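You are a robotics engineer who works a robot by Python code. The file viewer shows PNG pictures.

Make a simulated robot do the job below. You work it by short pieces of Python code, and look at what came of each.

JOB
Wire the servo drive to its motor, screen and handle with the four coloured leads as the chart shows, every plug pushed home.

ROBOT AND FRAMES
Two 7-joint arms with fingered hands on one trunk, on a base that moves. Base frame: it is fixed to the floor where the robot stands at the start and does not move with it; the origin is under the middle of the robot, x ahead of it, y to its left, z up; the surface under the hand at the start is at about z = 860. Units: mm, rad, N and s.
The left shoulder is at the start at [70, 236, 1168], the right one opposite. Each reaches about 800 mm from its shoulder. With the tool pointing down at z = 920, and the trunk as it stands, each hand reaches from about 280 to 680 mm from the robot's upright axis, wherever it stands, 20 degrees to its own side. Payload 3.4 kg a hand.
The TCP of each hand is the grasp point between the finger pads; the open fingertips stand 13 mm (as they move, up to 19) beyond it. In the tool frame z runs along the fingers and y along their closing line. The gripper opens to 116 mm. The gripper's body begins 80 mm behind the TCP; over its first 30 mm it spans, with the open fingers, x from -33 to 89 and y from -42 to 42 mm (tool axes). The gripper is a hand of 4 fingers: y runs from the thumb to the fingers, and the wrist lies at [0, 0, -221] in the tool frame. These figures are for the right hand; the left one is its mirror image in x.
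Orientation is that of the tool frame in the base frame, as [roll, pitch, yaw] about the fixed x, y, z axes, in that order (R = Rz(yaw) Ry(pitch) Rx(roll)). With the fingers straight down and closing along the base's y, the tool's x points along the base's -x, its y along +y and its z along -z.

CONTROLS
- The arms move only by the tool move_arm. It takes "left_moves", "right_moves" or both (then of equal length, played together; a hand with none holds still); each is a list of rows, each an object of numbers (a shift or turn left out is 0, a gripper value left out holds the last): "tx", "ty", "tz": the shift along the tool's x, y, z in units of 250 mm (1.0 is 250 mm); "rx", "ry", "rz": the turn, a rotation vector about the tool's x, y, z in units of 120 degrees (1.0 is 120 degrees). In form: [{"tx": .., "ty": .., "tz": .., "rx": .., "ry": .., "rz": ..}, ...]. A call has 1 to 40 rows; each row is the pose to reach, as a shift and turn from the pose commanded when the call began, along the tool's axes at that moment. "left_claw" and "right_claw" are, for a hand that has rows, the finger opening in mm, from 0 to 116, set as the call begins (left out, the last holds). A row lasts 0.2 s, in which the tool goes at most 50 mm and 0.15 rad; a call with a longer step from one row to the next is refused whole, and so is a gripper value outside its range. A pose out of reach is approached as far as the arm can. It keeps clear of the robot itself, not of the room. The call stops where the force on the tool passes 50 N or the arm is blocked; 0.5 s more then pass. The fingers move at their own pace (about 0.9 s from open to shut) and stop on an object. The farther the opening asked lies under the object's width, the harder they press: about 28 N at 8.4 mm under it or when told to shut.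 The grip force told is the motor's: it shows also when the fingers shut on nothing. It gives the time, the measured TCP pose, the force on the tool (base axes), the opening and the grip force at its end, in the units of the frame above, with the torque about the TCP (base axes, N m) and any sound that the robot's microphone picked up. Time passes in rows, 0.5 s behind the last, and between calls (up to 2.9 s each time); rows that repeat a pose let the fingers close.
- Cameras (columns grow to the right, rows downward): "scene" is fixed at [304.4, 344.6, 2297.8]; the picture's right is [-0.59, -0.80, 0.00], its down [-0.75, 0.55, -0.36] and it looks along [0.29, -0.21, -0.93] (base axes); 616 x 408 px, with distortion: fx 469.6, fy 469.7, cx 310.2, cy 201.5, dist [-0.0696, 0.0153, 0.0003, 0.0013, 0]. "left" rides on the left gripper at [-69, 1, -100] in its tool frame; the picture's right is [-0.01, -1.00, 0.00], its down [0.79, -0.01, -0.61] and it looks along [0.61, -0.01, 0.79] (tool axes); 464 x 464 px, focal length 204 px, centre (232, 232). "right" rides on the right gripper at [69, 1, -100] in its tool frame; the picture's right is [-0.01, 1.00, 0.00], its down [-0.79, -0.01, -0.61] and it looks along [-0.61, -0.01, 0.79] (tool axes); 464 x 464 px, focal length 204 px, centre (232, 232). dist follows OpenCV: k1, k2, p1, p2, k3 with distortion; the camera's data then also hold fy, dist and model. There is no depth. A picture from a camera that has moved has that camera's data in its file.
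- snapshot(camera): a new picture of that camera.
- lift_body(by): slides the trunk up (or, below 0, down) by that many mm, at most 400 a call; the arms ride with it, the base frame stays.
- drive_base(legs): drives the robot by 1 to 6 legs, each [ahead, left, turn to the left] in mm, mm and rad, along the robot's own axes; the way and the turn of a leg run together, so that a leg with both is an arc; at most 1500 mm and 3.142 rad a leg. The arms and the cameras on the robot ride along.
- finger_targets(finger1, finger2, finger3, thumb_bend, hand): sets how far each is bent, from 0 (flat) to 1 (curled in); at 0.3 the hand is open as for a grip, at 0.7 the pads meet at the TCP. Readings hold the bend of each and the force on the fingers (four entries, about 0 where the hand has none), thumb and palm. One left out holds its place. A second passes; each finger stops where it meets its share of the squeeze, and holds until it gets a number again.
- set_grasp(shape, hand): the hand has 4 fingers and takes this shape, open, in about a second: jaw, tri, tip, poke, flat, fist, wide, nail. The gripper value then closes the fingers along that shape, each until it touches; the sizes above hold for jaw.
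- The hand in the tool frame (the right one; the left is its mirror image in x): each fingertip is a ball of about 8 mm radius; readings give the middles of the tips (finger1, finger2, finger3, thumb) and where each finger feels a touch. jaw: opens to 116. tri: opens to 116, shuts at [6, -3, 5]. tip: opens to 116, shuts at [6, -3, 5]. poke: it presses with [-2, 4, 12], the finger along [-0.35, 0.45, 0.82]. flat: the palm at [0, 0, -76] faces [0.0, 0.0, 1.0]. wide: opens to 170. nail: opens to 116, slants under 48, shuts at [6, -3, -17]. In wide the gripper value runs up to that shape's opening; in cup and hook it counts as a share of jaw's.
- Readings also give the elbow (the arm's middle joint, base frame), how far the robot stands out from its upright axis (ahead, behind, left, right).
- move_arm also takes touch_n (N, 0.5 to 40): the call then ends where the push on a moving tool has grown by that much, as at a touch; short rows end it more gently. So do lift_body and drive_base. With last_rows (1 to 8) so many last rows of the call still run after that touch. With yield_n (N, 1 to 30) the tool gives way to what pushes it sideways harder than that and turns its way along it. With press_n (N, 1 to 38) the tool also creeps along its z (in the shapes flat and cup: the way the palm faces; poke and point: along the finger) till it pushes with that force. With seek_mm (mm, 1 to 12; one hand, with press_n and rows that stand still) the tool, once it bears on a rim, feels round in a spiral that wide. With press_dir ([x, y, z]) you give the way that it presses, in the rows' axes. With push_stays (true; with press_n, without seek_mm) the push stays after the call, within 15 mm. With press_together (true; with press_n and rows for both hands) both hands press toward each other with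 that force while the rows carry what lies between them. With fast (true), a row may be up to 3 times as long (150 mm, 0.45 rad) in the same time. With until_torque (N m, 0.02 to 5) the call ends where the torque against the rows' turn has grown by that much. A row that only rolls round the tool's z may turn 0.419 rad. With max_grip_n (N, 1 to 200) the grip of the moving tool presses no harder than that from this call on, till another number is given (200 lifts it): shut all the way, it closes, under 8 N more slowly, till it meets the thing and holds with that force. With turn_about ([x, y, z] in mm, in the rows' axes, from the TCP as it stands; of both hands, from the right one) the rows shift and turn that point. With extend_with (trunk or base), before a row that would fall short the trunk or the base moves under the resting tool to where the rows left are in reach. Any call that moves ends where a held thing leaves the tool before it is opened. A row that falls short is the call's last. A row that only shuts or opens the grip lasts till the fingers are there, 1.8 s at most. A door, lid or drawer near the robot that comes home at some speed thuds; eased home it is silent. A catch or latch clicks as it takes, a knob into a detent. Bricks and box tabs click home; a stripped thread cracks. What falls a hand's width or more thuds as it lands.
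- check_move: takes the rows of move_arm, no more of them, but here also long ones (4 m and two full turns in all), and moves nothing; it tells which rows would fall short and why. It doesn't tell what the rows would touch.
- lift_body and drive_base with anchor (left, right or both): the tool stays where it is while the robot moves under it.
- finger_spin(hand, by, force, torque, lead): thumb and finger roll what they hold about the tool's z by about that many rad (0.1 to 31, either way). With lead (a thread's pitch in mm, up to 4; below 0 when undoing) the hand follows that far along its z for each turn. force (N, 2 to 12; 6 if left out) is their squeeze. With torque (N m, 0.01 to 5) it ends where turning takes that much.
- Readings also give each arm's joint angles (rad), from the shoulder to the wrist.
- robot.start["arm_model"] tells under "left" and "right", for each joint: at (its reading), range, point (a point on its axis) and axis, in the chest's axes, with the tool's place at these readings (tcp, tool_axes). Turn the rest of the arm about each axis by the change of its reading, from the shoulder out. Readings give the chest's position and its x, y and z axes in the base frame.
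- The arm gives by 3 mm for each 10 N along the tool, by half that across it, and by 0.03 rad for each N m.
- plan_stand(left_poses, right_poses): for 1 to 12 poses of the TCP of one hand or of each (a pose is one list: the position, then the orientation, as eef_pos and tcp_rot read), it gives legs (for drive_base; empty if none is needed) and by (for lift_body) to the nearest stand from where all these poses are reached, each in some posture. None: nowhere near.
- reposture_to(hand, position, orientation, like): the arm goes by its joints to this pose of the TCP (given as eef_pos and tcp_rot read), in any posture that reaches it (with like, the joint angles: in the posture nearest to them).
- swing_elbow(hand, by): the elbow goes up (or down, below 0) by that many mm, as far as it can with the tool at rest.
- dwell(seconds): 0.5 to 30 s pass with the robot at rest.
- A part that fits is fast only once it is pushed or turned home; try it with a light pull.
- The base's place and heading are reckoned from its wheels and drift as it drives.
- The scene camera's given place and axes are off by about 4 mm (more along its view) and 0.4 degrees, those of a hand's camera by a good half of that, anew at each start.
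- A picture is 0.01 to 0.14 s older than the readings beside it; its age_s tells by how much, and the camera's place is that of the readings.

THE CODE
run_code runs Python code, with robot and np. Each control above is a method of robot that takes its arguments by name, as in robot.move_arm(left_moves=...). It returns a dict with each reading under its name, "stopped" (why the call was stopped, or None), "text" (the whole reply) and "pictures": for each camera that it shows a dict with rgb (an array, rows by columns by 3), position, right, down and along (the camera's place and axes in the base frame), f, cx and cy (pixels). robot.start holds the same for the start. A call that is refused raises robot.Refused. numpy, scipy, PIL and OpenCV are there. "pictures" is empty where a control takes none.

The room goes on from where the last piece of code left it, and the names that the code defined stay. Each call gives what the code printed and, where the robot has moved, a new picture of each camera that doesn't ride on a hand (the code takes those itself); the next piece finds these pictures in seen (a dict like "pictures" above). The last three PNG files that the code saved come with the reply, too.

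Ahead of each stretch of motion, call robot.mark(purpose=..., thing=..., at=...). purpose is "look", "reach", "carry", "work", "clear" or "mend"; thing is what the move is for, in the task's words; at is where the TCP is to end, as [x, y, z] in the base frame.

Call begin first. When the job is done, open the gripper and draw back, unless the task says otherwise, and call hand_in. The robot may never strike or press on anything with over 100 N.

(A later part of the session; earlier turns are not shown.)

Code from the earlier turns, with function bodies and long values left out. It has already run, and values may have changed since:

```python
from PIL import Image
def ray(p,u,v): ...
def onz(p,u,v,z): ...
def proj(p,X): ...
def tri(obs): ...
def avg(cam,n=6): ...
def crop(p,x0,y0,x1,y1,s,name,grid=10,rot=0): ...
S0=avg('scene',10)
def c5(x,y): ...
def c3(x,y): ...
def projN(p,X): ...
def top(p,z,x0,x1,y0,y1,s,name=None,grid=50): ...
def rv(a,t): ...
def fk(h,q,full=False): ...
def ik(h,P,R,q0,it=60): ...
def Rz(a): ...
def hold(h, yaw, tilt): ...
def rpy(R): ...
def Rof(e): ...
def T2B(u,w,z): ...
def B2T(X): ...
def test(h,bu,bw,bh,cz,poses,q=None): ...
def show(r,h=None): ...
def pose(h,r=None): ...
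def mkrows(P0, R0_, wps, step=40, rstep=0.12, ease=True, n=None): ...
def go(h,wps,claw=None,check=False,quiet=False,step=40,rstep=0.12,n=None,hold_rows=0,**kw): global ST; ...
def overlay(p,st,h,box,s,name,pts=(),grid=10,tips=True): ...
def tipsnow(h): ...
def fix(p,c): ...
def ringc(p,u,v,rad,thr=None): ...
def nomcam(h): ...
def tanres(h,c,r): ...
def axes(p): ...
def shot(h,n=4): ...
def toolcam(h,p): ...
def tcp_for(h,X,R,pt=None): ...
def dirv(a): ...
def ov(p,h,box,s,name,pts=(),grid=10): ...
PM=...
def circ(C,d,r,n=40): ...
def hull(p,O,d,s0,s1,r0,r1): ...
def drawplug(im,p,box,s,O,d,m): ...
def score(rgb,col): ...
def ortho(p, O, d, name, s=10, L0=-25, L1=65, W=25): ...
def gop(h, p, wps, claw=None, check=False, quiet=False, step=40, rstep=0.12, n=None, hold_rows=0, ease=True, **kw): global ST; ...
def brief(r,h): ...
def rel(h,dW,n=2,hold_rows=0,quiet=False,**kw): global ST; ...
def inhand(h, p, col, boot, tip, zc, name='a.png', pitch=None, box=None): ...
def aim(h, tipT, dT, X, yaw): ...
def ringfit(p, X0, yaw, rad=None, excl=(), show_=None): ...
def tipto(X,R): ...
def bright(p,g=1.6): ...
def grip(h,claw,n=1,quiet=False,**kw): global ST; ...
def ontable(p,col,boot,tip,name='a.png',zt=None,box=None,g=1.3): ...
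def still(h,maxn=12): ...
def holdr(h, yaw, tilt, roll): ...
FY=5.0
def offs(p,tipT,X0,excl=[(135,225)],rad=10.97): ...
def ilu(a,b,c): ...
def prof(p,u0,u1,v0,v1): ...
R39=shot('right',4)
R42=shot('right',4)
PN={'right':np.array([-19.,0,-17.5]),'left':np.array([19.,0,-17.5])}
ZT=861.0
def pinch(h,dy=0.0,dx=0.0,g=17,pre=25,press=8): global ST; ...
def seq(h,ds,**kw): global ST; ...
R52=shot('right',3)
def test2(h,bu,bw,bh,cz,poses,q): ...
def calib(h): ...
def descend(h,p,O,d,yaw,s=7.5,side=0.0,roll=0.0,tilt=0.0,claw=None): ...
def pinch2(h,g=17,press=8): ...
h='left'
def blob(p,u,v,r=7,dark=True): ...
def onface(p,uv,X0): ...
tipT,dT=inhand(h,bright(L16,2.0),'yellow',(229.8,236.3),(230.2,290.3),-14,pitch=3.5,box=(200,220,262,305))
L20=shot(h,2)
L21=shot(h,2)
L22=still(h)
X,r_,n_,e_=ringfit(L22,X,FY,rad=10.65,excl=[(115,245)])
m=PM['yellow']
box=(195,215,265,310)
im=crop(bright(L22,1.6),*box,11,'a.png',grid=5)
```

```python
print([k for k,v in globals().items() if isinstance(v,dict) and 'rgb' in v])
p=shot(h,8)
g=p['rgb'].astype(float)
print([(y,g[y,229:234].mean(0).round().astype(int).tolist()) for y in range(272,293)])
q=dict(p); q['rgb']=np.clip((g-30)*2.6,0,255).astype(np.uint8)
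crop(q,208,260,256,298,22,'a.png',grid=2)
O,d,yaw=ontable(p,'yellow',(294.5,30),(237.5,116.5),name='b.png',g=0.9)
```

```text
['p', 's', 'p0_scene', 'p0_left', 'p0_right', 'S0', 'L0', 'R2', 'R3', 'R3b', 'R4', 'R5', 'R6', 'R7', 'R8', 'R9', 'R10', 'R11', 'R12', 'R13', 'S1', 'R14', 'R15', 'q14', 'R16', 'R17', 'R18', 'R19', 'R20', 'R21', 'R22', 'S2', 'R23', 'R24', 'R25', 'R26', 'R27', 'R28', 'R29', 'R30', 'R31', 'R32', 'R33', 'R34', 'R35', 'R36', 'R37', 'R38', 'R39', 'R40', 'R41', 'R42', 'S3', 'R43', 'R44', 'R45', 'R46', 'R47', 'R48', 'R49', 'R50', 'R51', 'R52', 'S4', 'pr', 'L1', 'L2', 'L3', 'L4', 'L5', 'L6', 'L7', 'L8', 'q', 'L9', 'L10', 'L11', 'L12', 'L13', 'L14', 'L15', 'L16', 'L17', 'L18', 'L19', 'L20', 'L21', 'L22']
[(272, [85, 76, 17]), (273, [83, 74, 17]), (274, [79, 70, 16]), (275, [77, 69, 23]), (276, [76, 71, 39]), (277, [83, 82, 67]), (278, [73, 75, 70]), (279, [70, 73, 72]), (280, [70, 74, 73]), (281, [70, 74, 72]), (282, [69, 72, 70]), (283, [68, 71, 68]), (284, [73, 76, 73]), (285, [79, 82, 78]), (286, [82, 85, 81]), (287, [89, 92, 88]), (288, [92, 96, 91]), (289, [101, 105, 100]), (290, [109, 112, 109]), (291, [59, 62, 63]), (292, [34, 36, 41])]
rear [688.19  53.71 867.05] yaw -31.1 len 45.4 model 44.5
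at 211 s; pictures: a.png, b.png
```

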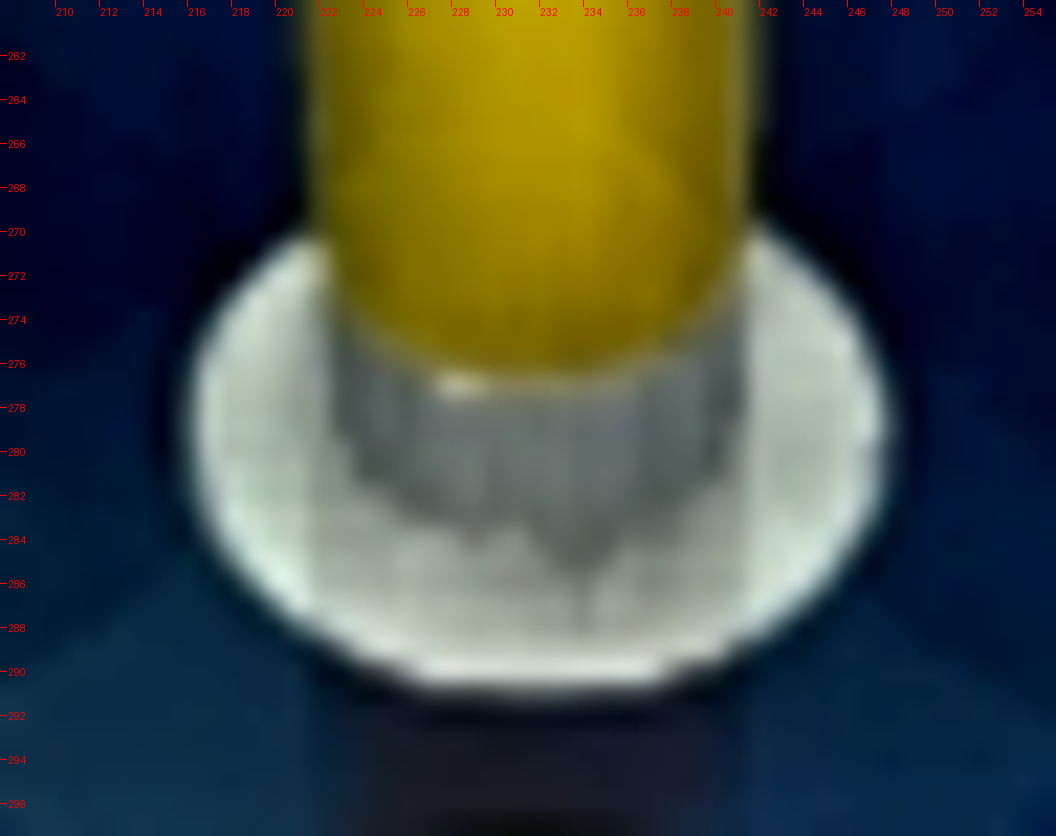

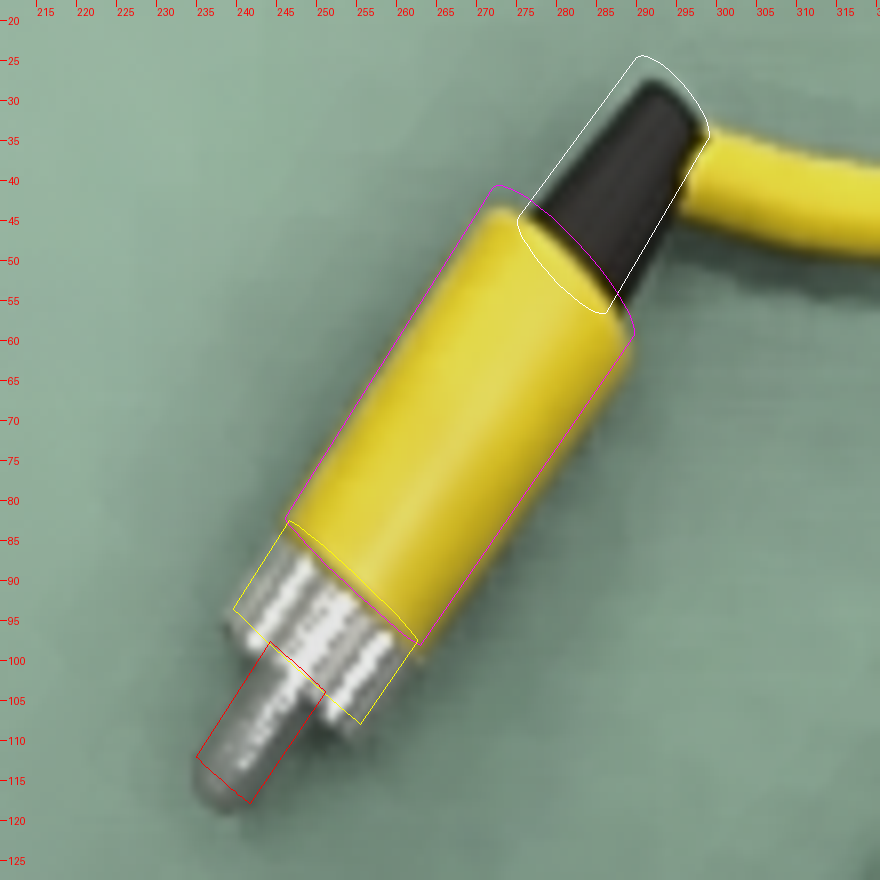

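```python
for k in range(28,53):
    r=globals()['R%d'%k]
    if 'st' in r: print(k,r['P'],r['st'].get('right_opening'),r['st'].get('right_wrist_force'), 'snap' in r['st']['text'])
```

```text
28 [ 759.97 -215.81  850.29] 1.2 [-1.0, 0.5, 6.4] False
29 [ 756.63 -218.33  870.19] 0.9 [0.3, 0.0, -0.5] False
30 [ 768.02 -103.28  894.28] 0.8 [-0.2, 1.2, -0.3] False
31 [ 775.49 -107.26  895.18] 0.8 [-0.8, 0.6, 1.2] False
32 [ 777.75 -104.04  895.25] 0.8 [-2.4, -0.2, 0.0] False
33 [ 778.33 -105.01  893.29] 0.6 [-4.0, -0.3, 0.4] False
34 [ 780.6  -104.62  894.19] 0.6 [-10.5, -1.3, 0.9] False
35 [ 784.28 -103.38  894.87] 0.5 [-12.6, -1.2, 2.3] True
36 [ 784.65 -103.34  895.22] 0.5 [-15.2, -2.1, 1.6] False
37 [ 788.06 -103.75  896.25] 0.5 [-16.2, -1.1, 5.5] False
38 [ 785.37 -103.22  896.28] 0.4 [2.9, 0.8, 3.1] False
39 [ 784.07 -102.62  896.91] 33.8 [-0.4, -0.2, -0.5] False
40 [ 784.85 -104.63  882.38] 0.1 [0.3, 1.8, -0.9] False
41 [ 789.21 -103.72  881.73] 0.1 [-9.3, -0.4, -6.0] False
42 [ 787.46 -103.82  882.2 ] 35.1 [-0.9, -0.3, -0.4] False
43 [ 704.42 -246.07  882.67] 35.1 [0.9, -0.6, 0.2] False
44 [ 705.13 -239.72  853.32] 35.3 [-0.3, -0.6, 0.1] False
45 [ 703.05 -242.74  850.79] 0.1 [-0.6, 0.2, 8.6] False
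46 [ 780.96 -403.84  891.86] 0.1 [-0.7, 0.1, -0.7] False
47 [ 797.03 -401.94  895.45] 0.1 [-0.4, -0.3, -1.0] False
48 [ 800.27 -402.75  895.57] 0.1 [-2.2, 0.7, 0.8] False
49 [ 804.1  -402.96  894.43] 0.1 [-6.5, -0.4, 1.1] False
50 [ 810.57 -402.51  894.16] 0.1 [-14.5, -1.1, 2.3] True
51 [ 809.67 -400.93  895.45] 0.1 [2.3, -0.1, 1.8] False
52 [ 807.98 -401.87  893.9 ] 34.5 [0.0, -0.4, -0.1] False
at 211 s; pictures: none, as the robot has not moved
```

```python
ims=[]
for r,X0 in ((R39,None),(R42,None),(R52,None)):
    t=r['P']+ilu(39,0,0); t[2]=909.3
    Xb,_,n_,e_=ringfit(r,t,FY,rad=10.97,excl=[(115,245)]); uv=proj(r,Xb); print(Xb,n_,e_,uv)
    m=PM['blue']; box=(int(uv[0])-22,int(uv[1])-55,int(uv[0])+22,int(uv[1])+17); im=crop(bright(r,1.3),*box,10,'t.png',grid=5)
    drawplug(im,r,box,10,Xb-dirv(FY)*(m['L']+m['Lc']),dirv(FY),m); ims.append(im)
W=Image.new('RGB',(sum(i.width for i in ims),ims[0].height)); x=0
for i in ims: W.paste(i,(x,0)); x+=i.width
W.save('a.png')
```

```text
[ 823.91 -101.03  908.65] 45 0.11 [238.   277.04]
[ 826.67 -101.68  907.9 ] 30 0.13 [239.31 295.22]
[ 850.74 -401.21  909.28] 45 0.08 [240.9  283.72]
at 211 s; pictures: t.png, a.png
```

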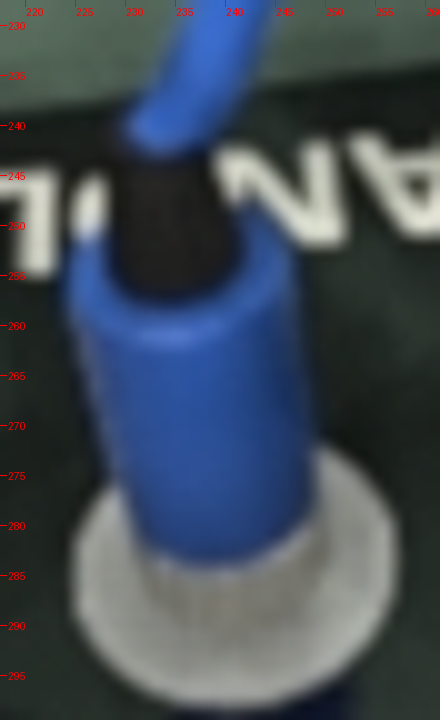

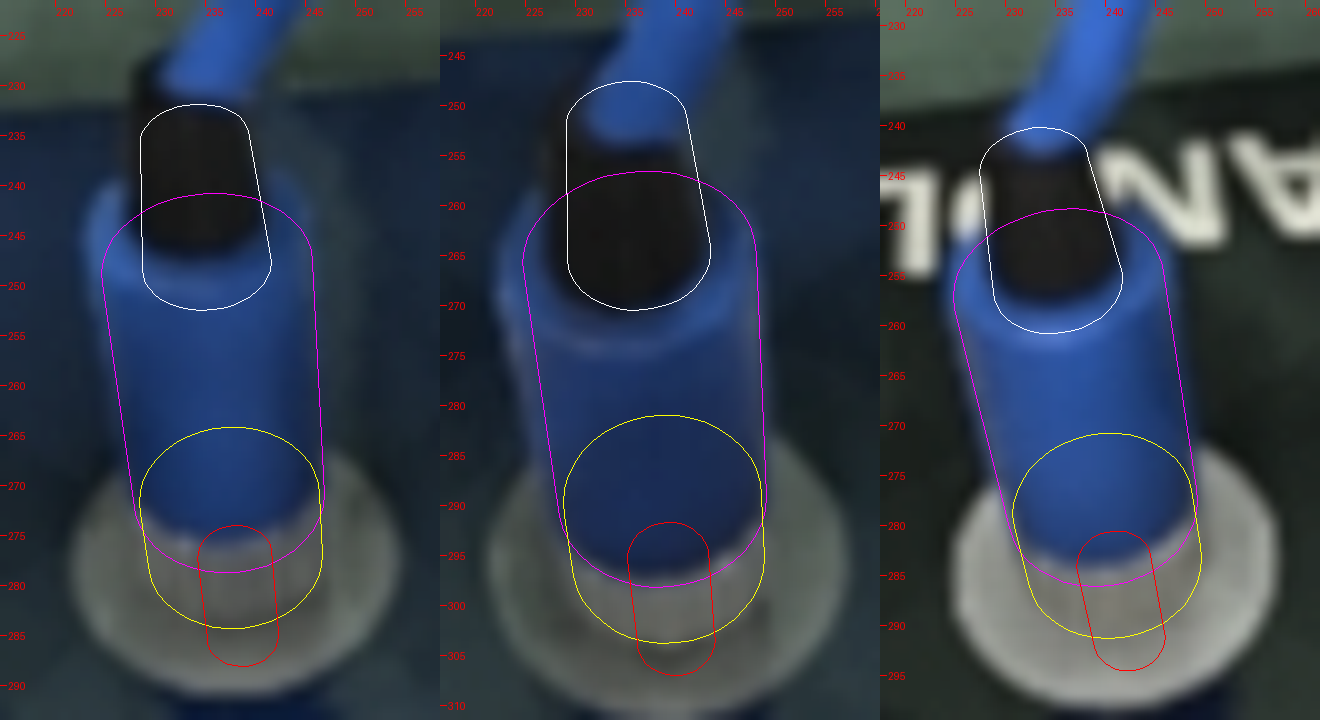

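```python
O,d,yaw=ontable(p,'yellow',(294.3,31),(237.5,116.5),name='t.png',g=0.9)
Rg=holdr(h,yaw,-3,0); G=O+d*7; G[2]=ZT+9.2
Ph=tcp_for(h,G+[0,0,26],Rg,PN[h]); print(Ph)
robot.mark(purpose='reach',thing='yellow lead, second plug',at=[float(x) for x in tcp_for(h,G,Rg,PN[h])])
P0,R0=L22['P'],L22['R']
gop(h,L22,[(P0+[-5,0,22],R0),(P0+[-50,10,24],holdr(h,-10,-3,0)),(Ph,Rg)],claw=24,step=18,hold_rows=1)
L23=still(h)
crop(bright(L23,1.2),0,0,464,464,2,'a.png',grid=20)
crop(bright(L23,1.3),195,190,265,275,10,'b.png',grid=5)
```

```text
rear [688.53  53.67 867.05] yaw -31.4 len 45.1 model 44.5
[677.52  60.39 879.72]
stopped: None | t 213.8
   left_eef_pos: [677.7, 59.5, 878.7]
   left_tcp_rot: [-3.134, 0.049, -0.554]
   left_wrist_force: [0.9, -0.5, -0.4]
   left_moment: [-0.01, 0.01, 0.02]
   left_finger_force: 0.0
   left_bend: [0.66, 0.66, 0.66, 0.48]
   left_finger forces: [0.0, 0.0, 0.1, 0.0, 0.0, 0.0]
   left_fingertips: [[-19.5, 20.8, -16.2], [18.6, 18.9, -16.9], [19.3, -19.0, -16.6], [-19.4, -19.9, -16.9]]
   left_joint angles: [0.763, 1.105, -1.173, 2.053, -2.023, 1.478, 1.831]
still after 1 3.9014435
at 214 s; pictures: scene, t.png, a.png, b.png
```

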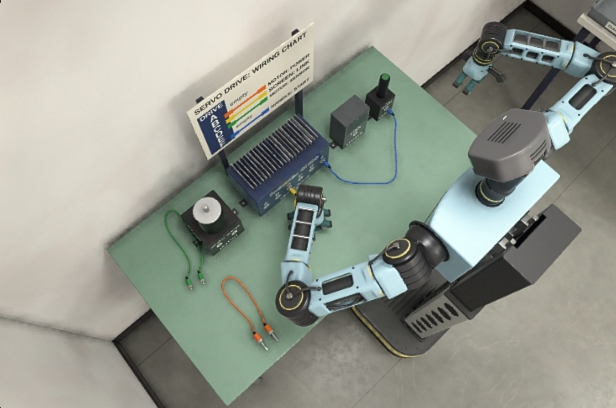

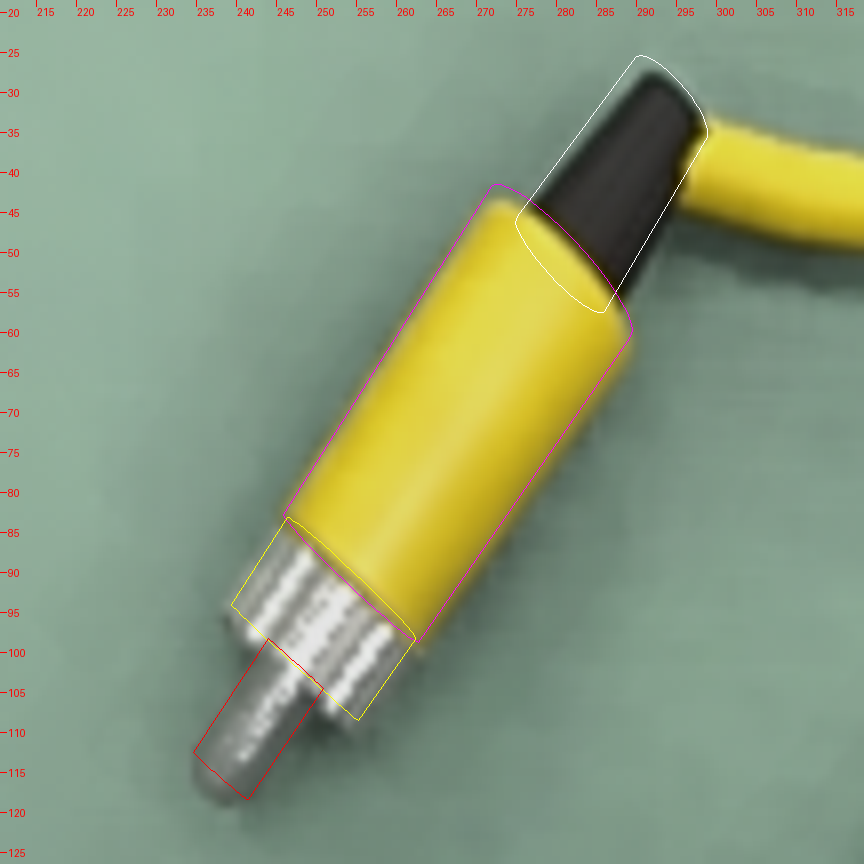

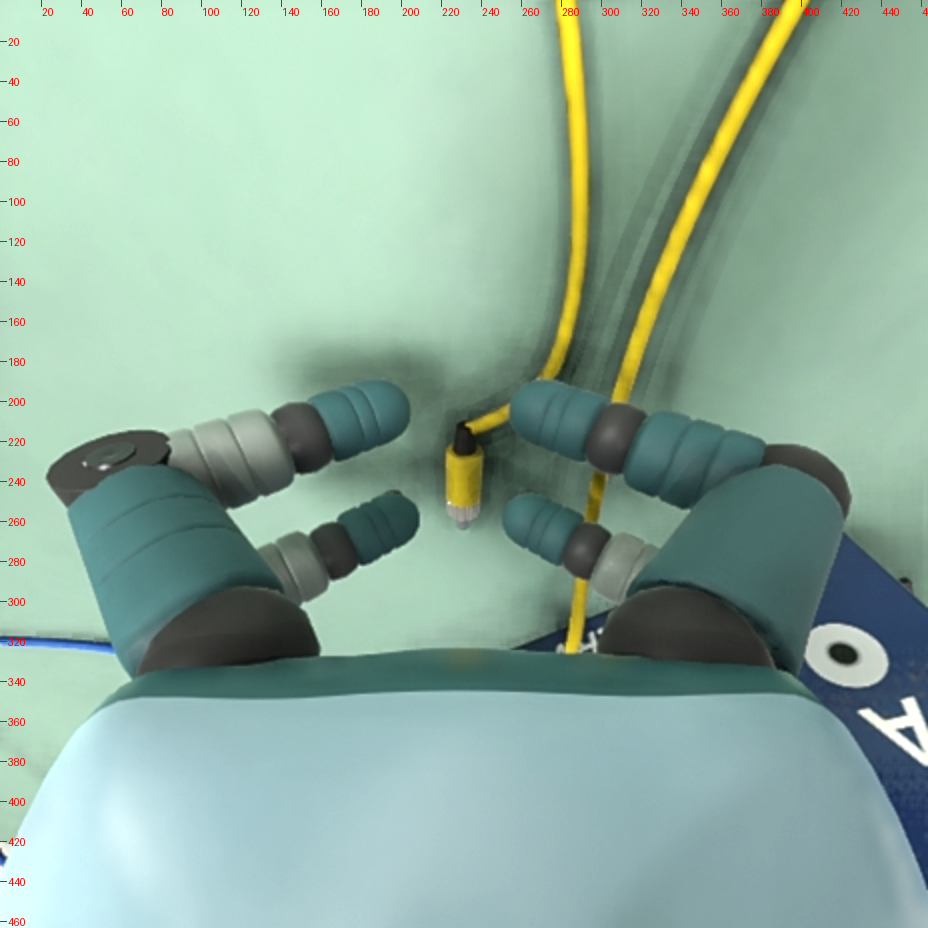

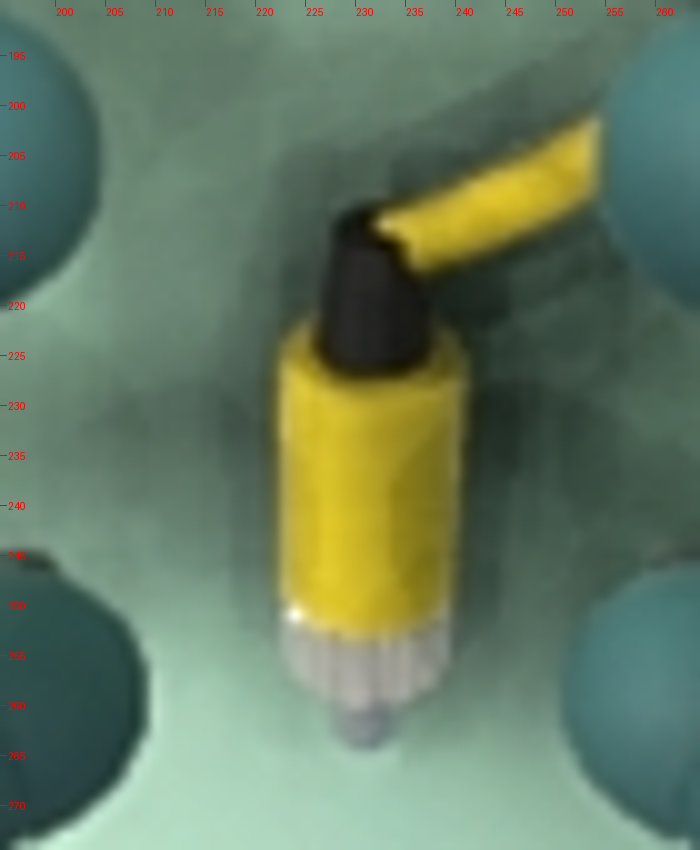

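```python
O,d,yaw=ontable(L23,'yellow',(231.7,212.8),(230.7,263),name='t.png')
L24=descend(h,L23,O,d,yaw,s=7,side=0.3,roll=0,tilt=-3)
ov(bright(L24,1.4),h,(150,140,350,340),5,'a.png')
```

```text
rear [687.75  55.4  867.05] yaw -32.3 len 44.9 model 44.5
stopped: stopped in row 9 (left hand): the force on the tool changed by as much as was asked; the commanded pose now lies on the row's line, as far along as the tool got | t 216.2
   left_eef_pos: [679.0, 62.1, 853.2]
   left_tcp_rot: [-3.138, 0.051, -0.563]
   left_wrist_force: [-0.3, 1.3, 0.0]
   left_moment: [0.01, 0.04, 0.0]
   left_finger_force: 0.0
   left_bend: [0.66, 0.66, 0.66, 0.48]
   left_finger forces: [0.0, 0.1, 0.2, 0.0, 0.0, 0.1]
   left_fingertips: [[-19.5, 20.8, -16.2], [18.6, 18.9, -16.9], [19.3, -19.0, -16.6], [-19.4, -19.9, -16.9]]
   left_joint angles: [0.728, 1.08, -1.197, 1.993, -2.068, 1.424, 1.803]
   stopped in row 9 (left hand): the force on the tool changed by as much as was asked; the commanded pose now lies on the row's line, as far along as the tool got
pinch [694.58  52.3  867.85] [693.82  51.91 870.2 ]
at 216 s; pictures: scene, t.png, a.png
```

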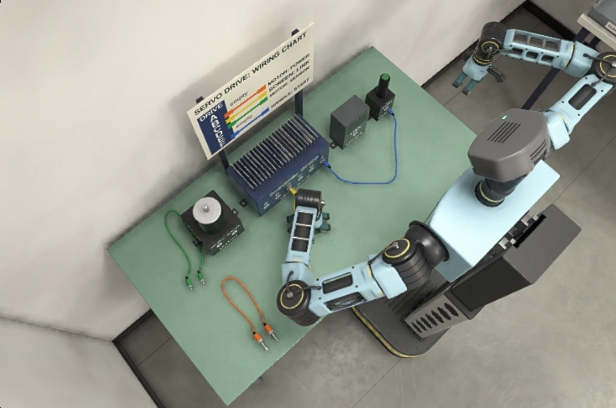

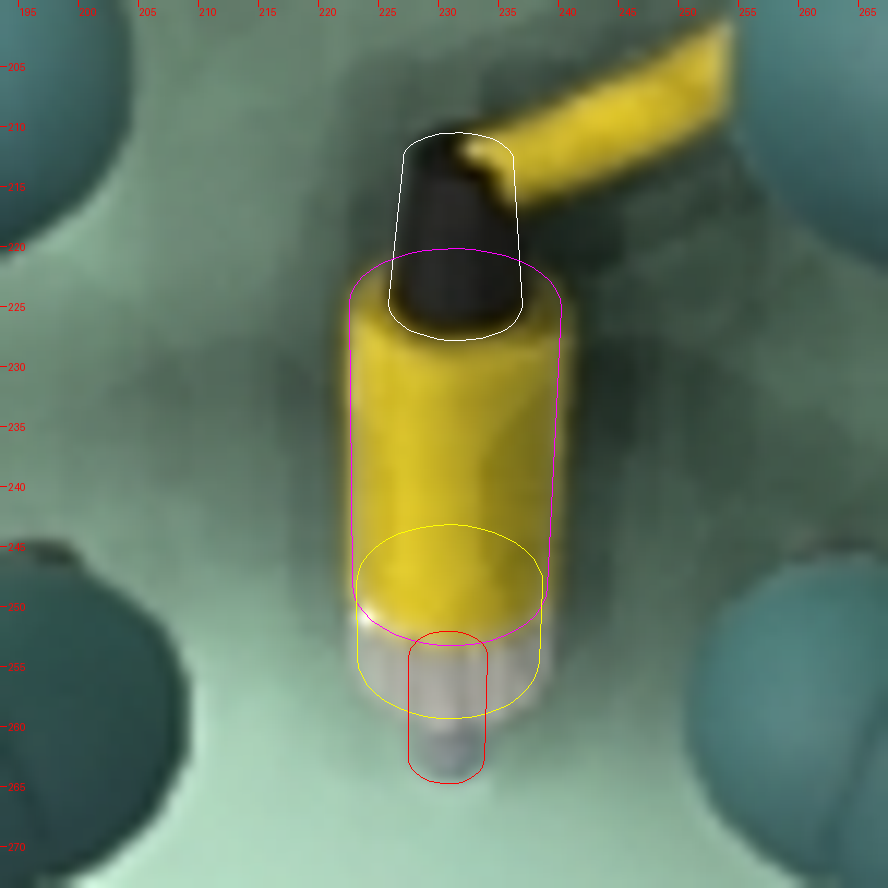

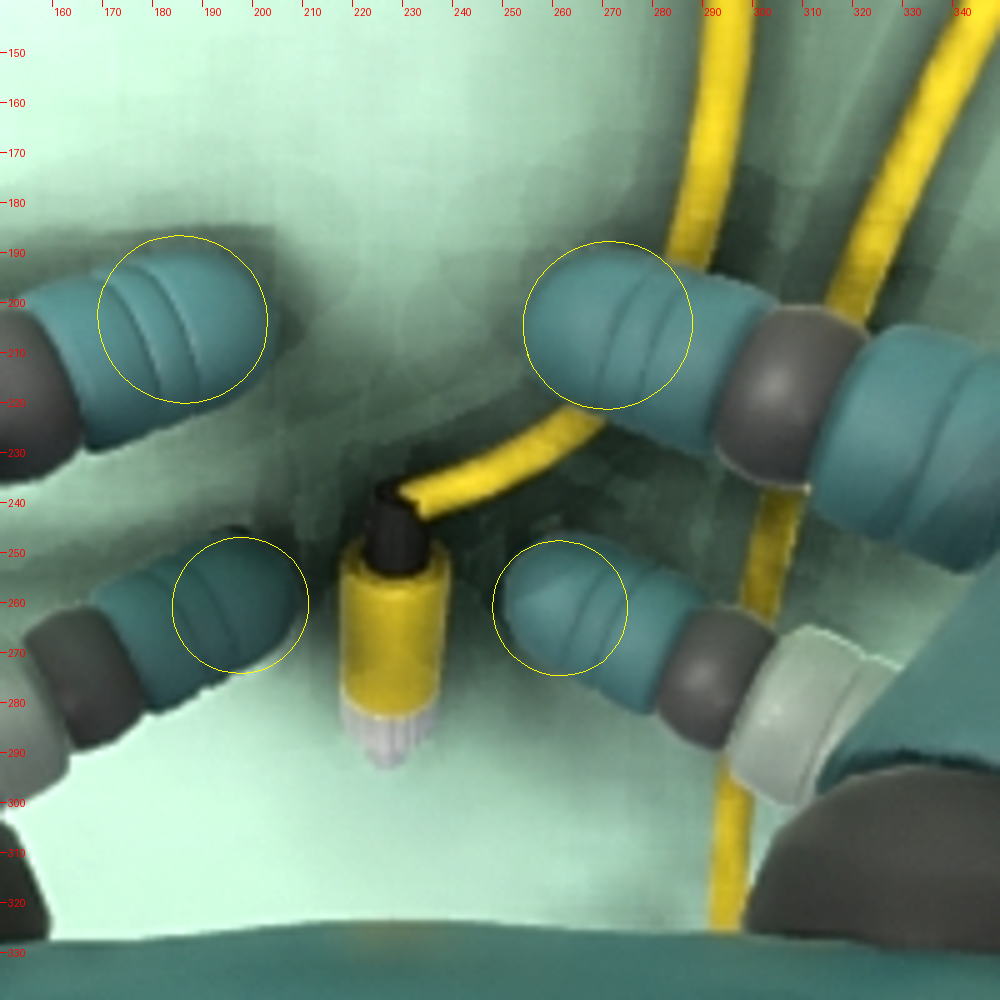

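```python
L25=pinch2(h,g=17,press=8)
ov(bright(L25,1.4),h,(150,140,350,340),5,'b.png')
b=onz(S0,343,148,ZT); o_,d_=ray(S0,344,129.5); print(b,[ (z,(o_+d_*(z-o_[2])/d_[2]).round()) for z in (950,970,990)])
crop(bright(L25,1.3),200,220,262,305,11,'a.png',grid=5)
```

```text
None [0.1, 4.1, 3.9, 0.0, 0.0, 0.1] [[-18.7, 7.3, -15.6], [19.1, 12.1, -18.2], [19.1, -12.1, -17.7], [-18.9, -3.3, -15.9]] [None, [18.9, 6.7, -15.5], [17.9, -6.5, -16.1], None]
stopped: None | t 219.9
   left_eef_pos: [678.2, 62.0, 852.1]
   left_tcp_rot: [-3.137, 0.047, -0.561]
   left_wrist_force: [-0.7, 0.3, 8.7]
   left_mean force: [-0.48, 0.39, 6.14]
   left_moment: [-0.06, -0.11, -0.02]
   left_finger_force: 16.8
   left_bend: [0.76, 0.74, 0.74, 0.58]
   left_finger forces: [0.0, 16.6, 16.5, 0.1, 0.1, 0.0]
   left_fingertips: [[-18.3, 6.3, -17.6], [18.3, 11.0, -18.9], [18.4, -10.6, -19.0], [-19.0, -2.8, -17.7]]
   left_touch: [-, [19.4, 5.8, -17.5], [18.2, -6.6, -17.2], -]
   left_joint angles: [0.723, 1.079, -1.197, 1.988, -2.072, 1.417, 1.801]
   opening 0.0
[ 840.77 -191.57  861.  ] [(950, array([ 859., -203.,  950.])), (970, array([ 851., -195.,  970.])), (990, array([ 843., -187.,  990.]))]
at 220 s; pictures: scene, b.png, a.png
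```

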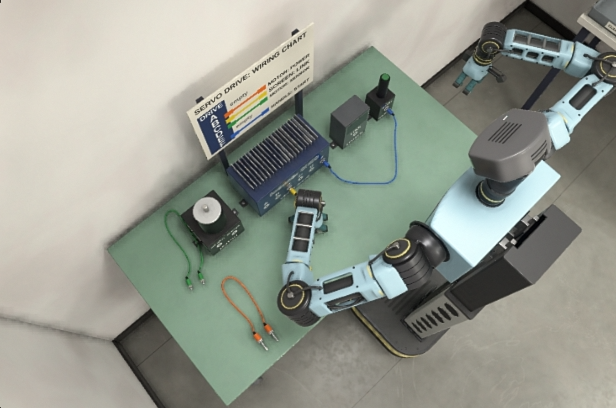

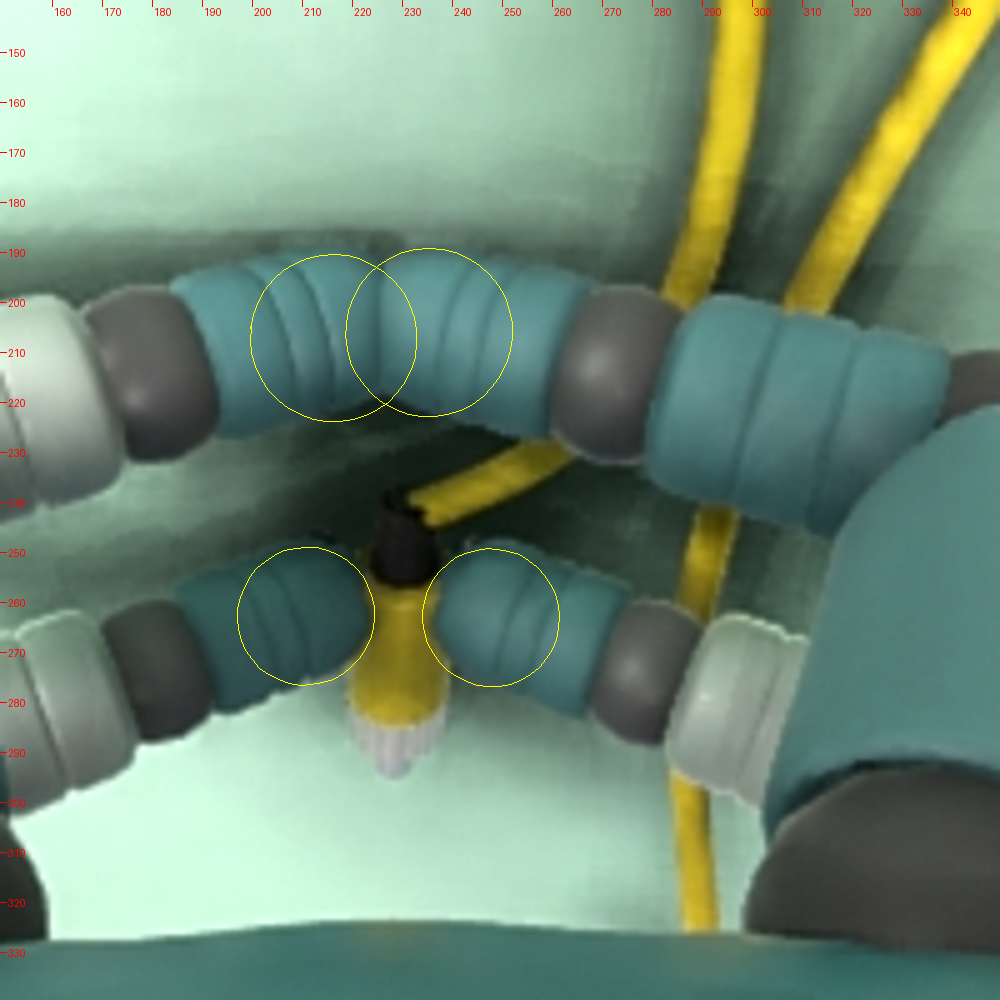

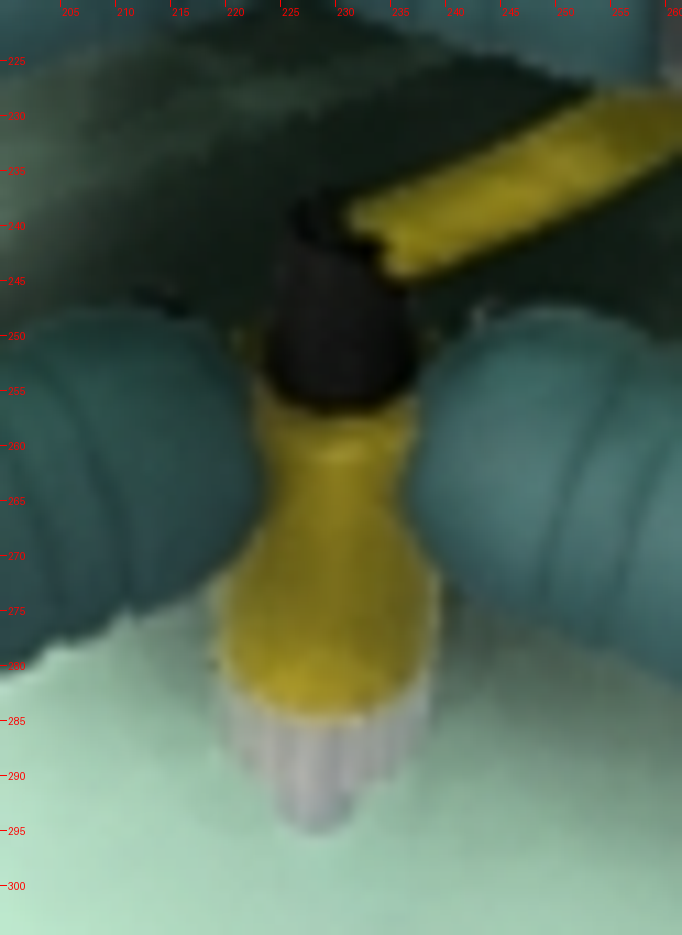

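```python
nT=L25['R'].T@[0,0,-1.]; pt=np.degrees(np.arctan2(nT[0],nT[2])); print(pt)
tipT,dT=inhand(h,bright(L25),'yellow',(230.3,240.3),(228.2,293.0),-15.0,pitch=pt,box=(200,220,262,305),name='t.png')
SL=np.array([838,-253,908.5])
P1,R1=aim(h,tipT,dT,SL-dirv(FY)*22,FY); print(P1,rpy(R1))
P0,R0=L25['P'],L25['R']
wps=[(P0+[0,0,10],R0),(P0+[-2,-4,32],R0),(np.array([668,0,925.]),holdr(h,-30,-3,0)),(np.array([685,-130,935.]),holdr(h,-15,-3,0)),(P1+[-32,22,22],holdr(h,0,-3,0)),(P1,R1)]
r=gop(h,L25,wps,check=True,step=22,n=26)
if 'every row' in r['text']:
    robot.mark(purpose='carry',thing='yellow lead, second plug to screen socket LINK',at=[float(x) for x in P1])
    gop(h,L25,wps,step=22,n=26,hold_rows=1)
    L26=still(h)
    crop(bright(L26,1.3),0,0,464,464,2,'a.png',grid=20)
    crop(bright(L26,1.4),190,220,280,340,8,'b.png',grid=10)
```

```text
2.797833090876733
pitch by length 4.2 len 45.7 tip [ 50.75   1.03 -16.55] dir [ 1.    0.03 -0.05] pinch from body rear 4.5
[ 764.83 -259.99  894.45] [3.14 0.05 0.12]
26 every row is in reach
stopped: None | t 225.6
   left_eef_pos: [764.0, -259.6, 890.6]
   left_tcp_rot: [-3.139, 0.048, 0.112]
   left_wrist_force: [0.3, 1.0, -0.4]
   left_moment: [0.02, -0.02, -0.01]
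   left_finger_force: 17.1
   left_bend: [0.76, 0.74, 0.74, 0.58]
   left_finger forces: [0.0, 12.7, 12.8, 0.1, 0.1, 0.1]
   left_fingertips: [[-19.5, 6.3, -15.9], [18.8, 10.3, -19.1], [18.4, -10.6, -19.0], [-19.0, -2.8, -17.7]]
   left_touch: [-, [18.9, 4.8, -16.7], [19.9, -6.4, -17.0], -]
   left_joint angles: [0.956, -0.038, -1.243, 1.253, -2.22, 1.679, 2.745]
still after 1 4.3363037
at 226 s; pictures: scene, t.png, a.png, b.png
```

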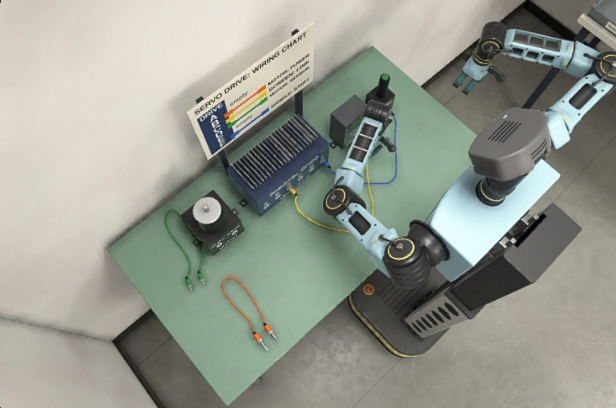

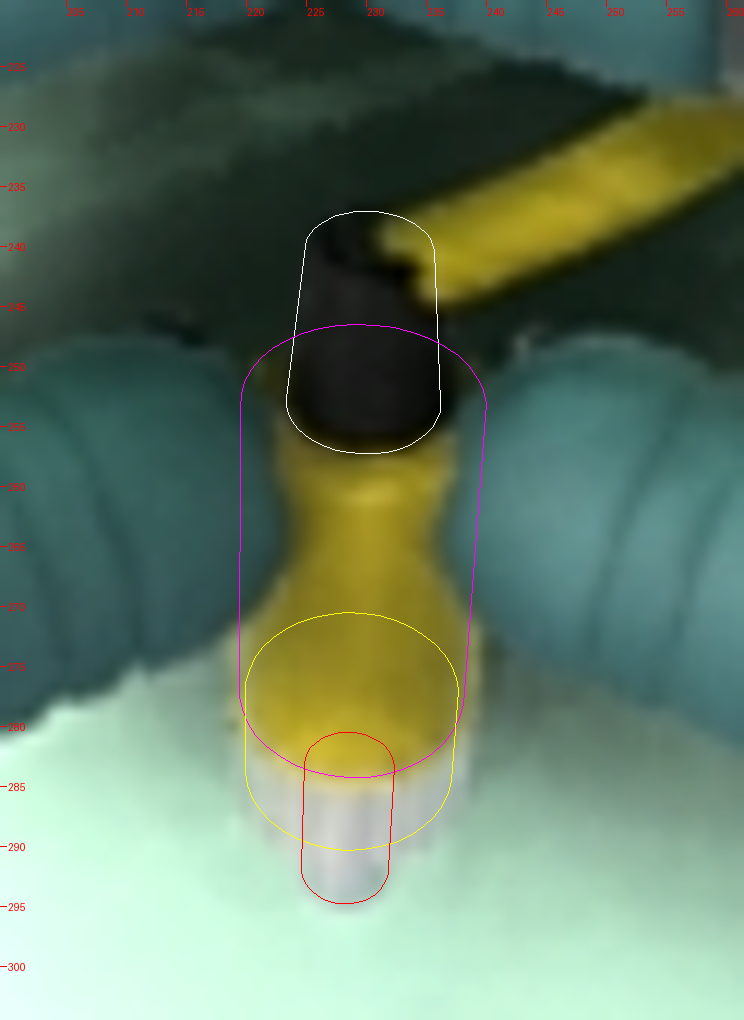

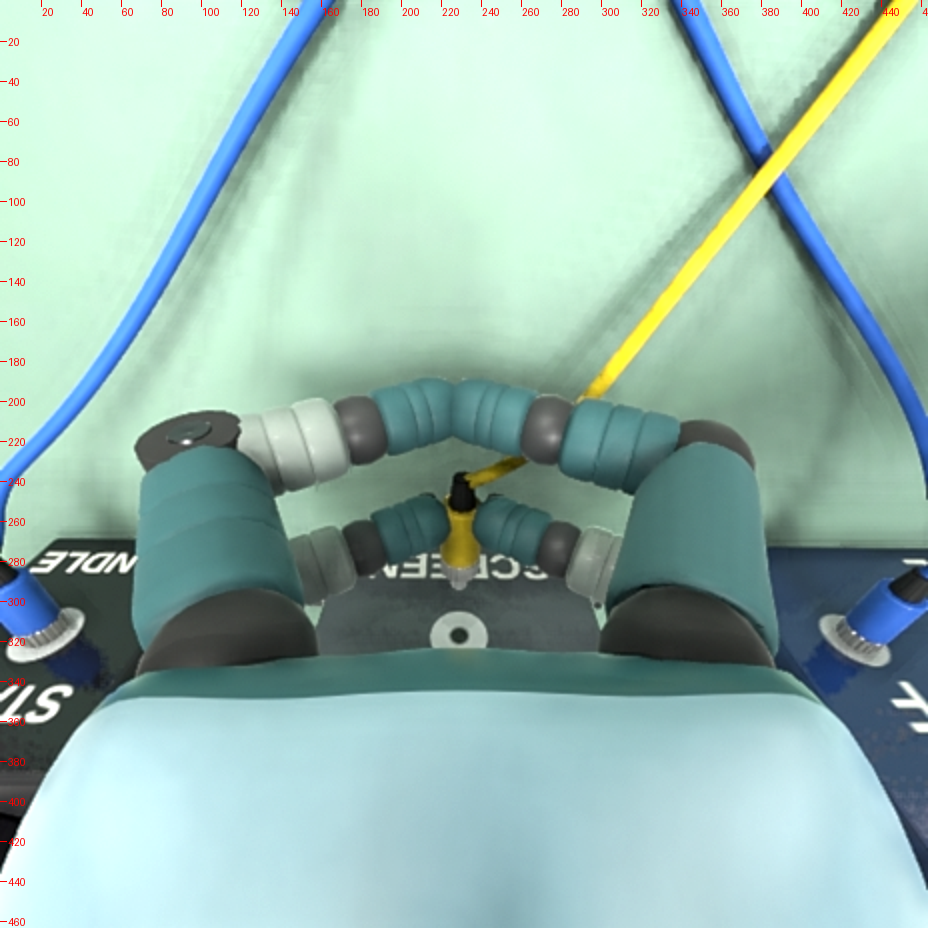

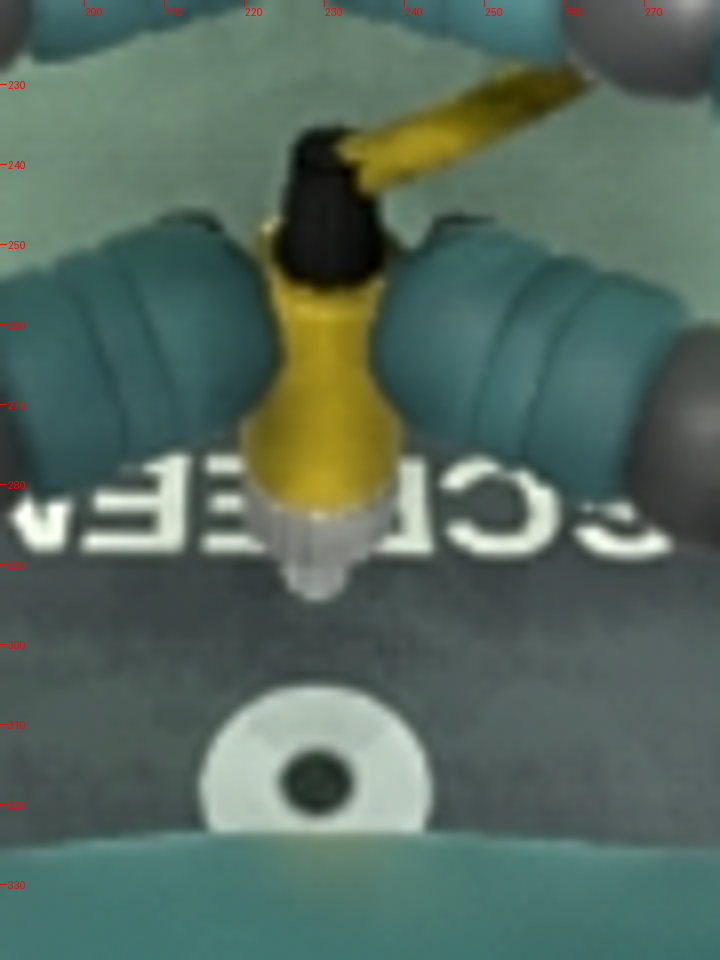

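```python
tipT,dT=inhand(h,bright(L26,2.0),'yellow',(230.6,238.6),(228.9,291.9),-14.2,pitch=3.3,box=(200,220,262,305),name='t.png')
X,o=offs(L26,tipT,SL,excl=[(0,62),(298,360)],rad=10.65)
print(ringfit(L26,SL,FY,excl=[(0,62),(298,360)]),L26['P'])
```

```text
pitch by length 4.8 len 45.7 tip [ 50.26   0.55 -16.  ] dir [ 1.    0.02 -0.06] pinch from body rear 5.0
ring [ 837.15 -252.27  908.29] n 47 rms 0.06 | tip: in, left, up [-23.98  -0.66  -4.04]
(array([ 837.93, -252.19,  907.79]), np.float64(10.709716921123482), 47, np.float64(0.06)) [ 762.54 -260.17  890.9 ]
at 226 s; pictures: t.png
```

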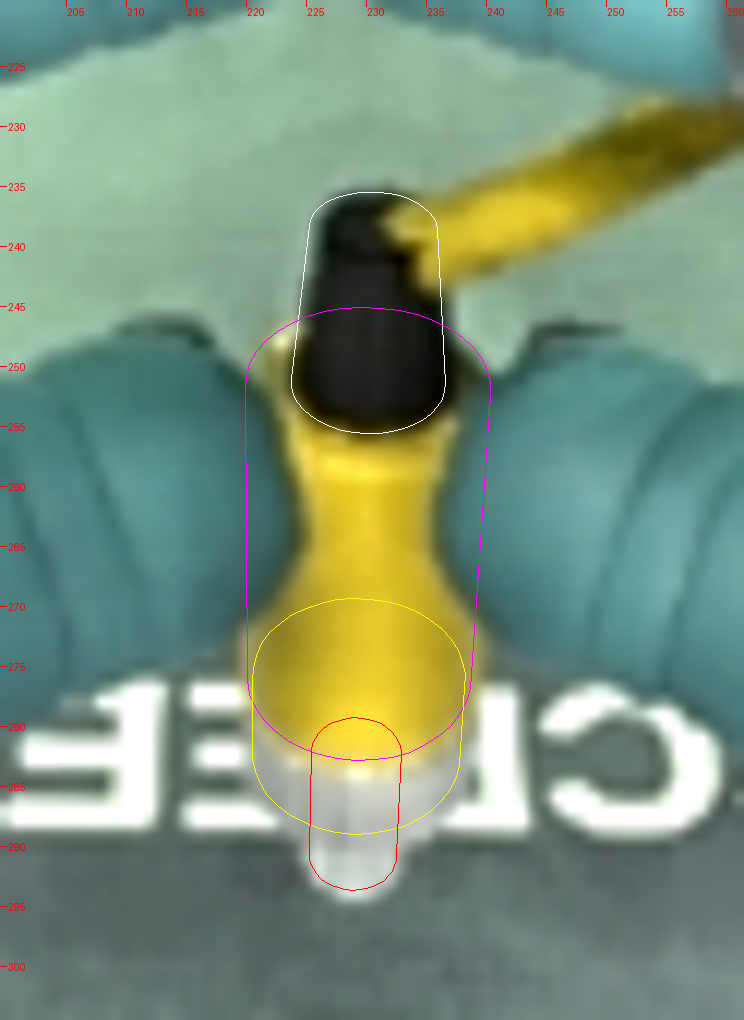

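```python
SL=X.copy()
P1,R1=aim(h,tipT,dT,SL-dirv(FY)*4.0+[0,0,0.1],FY); print(P1,rpy(R1))
gop(h,L26,[(P1,R1)],n=5,hold_rows=1)
L27=still(h)
X,o=offs(L27,tipT,SL,excl=[(120,240)],rad=10.65)
crop(bright(L27,1.3),200,225,262,330,10,'a.png',grid=5)
```

```text
[ 782.32 -257.78  895.31] [3.14 0.06 0.11]
stopped: None | t 227.0
   left_eef_pos: [783.8, -260.2, 896.7]
   left_tcp_rot: [-3.141, 0.055, 0.112]
   left_wrist_force: [0.1, -0.3, -1.0]
   left_moment: [-0.04, 0.04, 0.02]
   left_finger_force: 17.1
   left_bend: [0.76, 0.74, 0.74, 0.58]
   left_finger forces: [0.0, 12.8, 12.8, 0.0, 0.1, 0.0]
   left_fingertips: [[-19.5, 6.3, -15.9], [18.8, 10.3, -19.1], [18.4, -10.6, -19.0], [-19.0, -2.8, -17.7]]
   left_touch: [-, [18.8, 5.0, -16.8], [18.7, -5.8, -16.6], -]
   left_joint angles: [0.995, -0.073, -1.225, 1.148, -2.203, 1.665, 2.684]
still after 2 4.751709
ring [ 837.39 -252.41  908.73] n 47 rms 0.07 | tip: in, left, up [-3.57 -0.7   0.67]
at 227 s; pictures: scene, a.png
```

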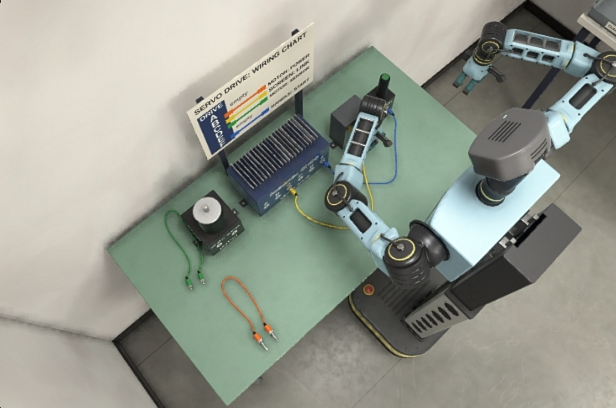

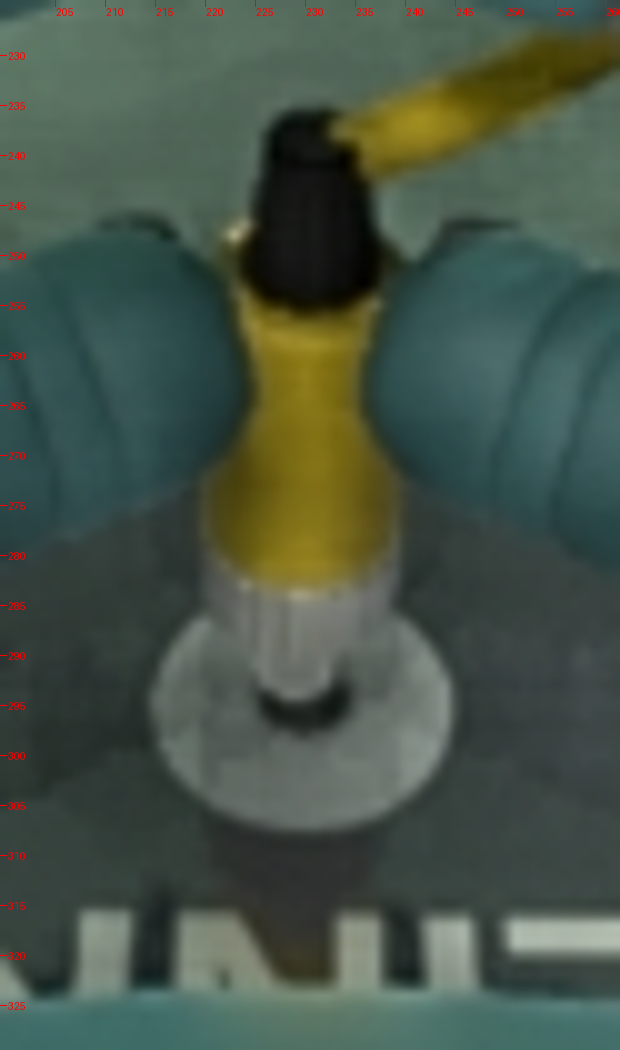

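```python
robot.mark(purpose='work',thing='yellow plug, push home in screen socket LINK',at=[float(x) for x in L27['P']+ilu(12.5,0.6,-0.6)])
rel(h,ilu(3.6,0.4,-0.6),n=4,hold_rows=1,touch_n=2.5)
L28=still(h)
X,o=offs(L28,tipT,X,excl=[(120,240)],rad=10.65)
crop(bright(L28,1.5),200,225,262,320,10,'a.png',grid=5)
if abs(o[1])<1.0 and abs(o[2]-0.2)<1.0:
    rel(h,ilu(5,-o[1]*0.8,-o[2]*0.8),n=5,hold_rows=1,touch_n=8)
    L29=shot(h,2)
    X,o=offs(L29,tipT,X,excl=[(110,250)],rad=10.65)
    crop(bright(L29,1.5),200,225,262,320,10,'b.png',grid=5)
```

```text
stopped: None | t 228.2
   left_eef_pos: [787.4, -258.5, 895.8]
   left_tcp_rot: [-3.141, 0.055, 0.112]
   left_wrist_force: [-0.4, -0.4, -0.1]
   left_moment: [0.02, -0.04, -0.04]
   left_finger_force: 16.7
   left_bend: [0.76, 0.74, 0.74, 0.58]
   left_finger forces: [0.0, 12.9, 13.0, 0.1, 0.0, 0.1]
   left_fingertips: [[-19.5, 6.3, -15.9], [18.8, 10.3, -19.1], [18.4, -10.6, -19.0], [-19.0, -2.8, -17.7]]
   left_touch: [-, [18.6, 5.2, -16.8], [19.1, -6.4, -17.7], -]
   left_joint angles: [1.0, -0.077, -1.225, 1.133, -2.203, 1.66, 2.676]
still after 1 9.38736
ring [ 836.58 -253.45  910.06] n 45 rms 0.09 | tip: in, left, up [-0.87 -0.21 -0.28]
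stopped: None | t 229.6
   left_eef_pos: [791.4, -258.3, 895.1]
   left_tcp_rot: [-3.138, 0.053, 0.11]
   left_wrist_force: [-7.1, -0.6, -0.2]
   left_moment: [0.01, -0.13, 0.04]
   left_finger_force: 16.8
   left_bend: [0.76, 0.74, 0.74, 0.58]
   left_finger forces: [0.0, 13.1, 13.1, 0.1, 0.0, 0.0]
   left_fingertips: [[-19.5, 6.3, -15.9], [18.8, 10.3, -19.1], [18.4, -10.6, -19.0], [-19.0, -2.8, -17.7]]
   left_touch: [-, [19.1, 4.7, -16.9], [19.4, -5.9, -17.3], -]
   left_joint angles: [1.007, -0.086, -1.223, 1.105, -2.201, 1.651, 2.658]
ring [ 835.96 -252.14  909.09] n 40 rms 0.08 | tip: in, left, up [ 3.03  0.02 -0.3 ]
at 230 s; pictures: scene, a.png, b.png
```

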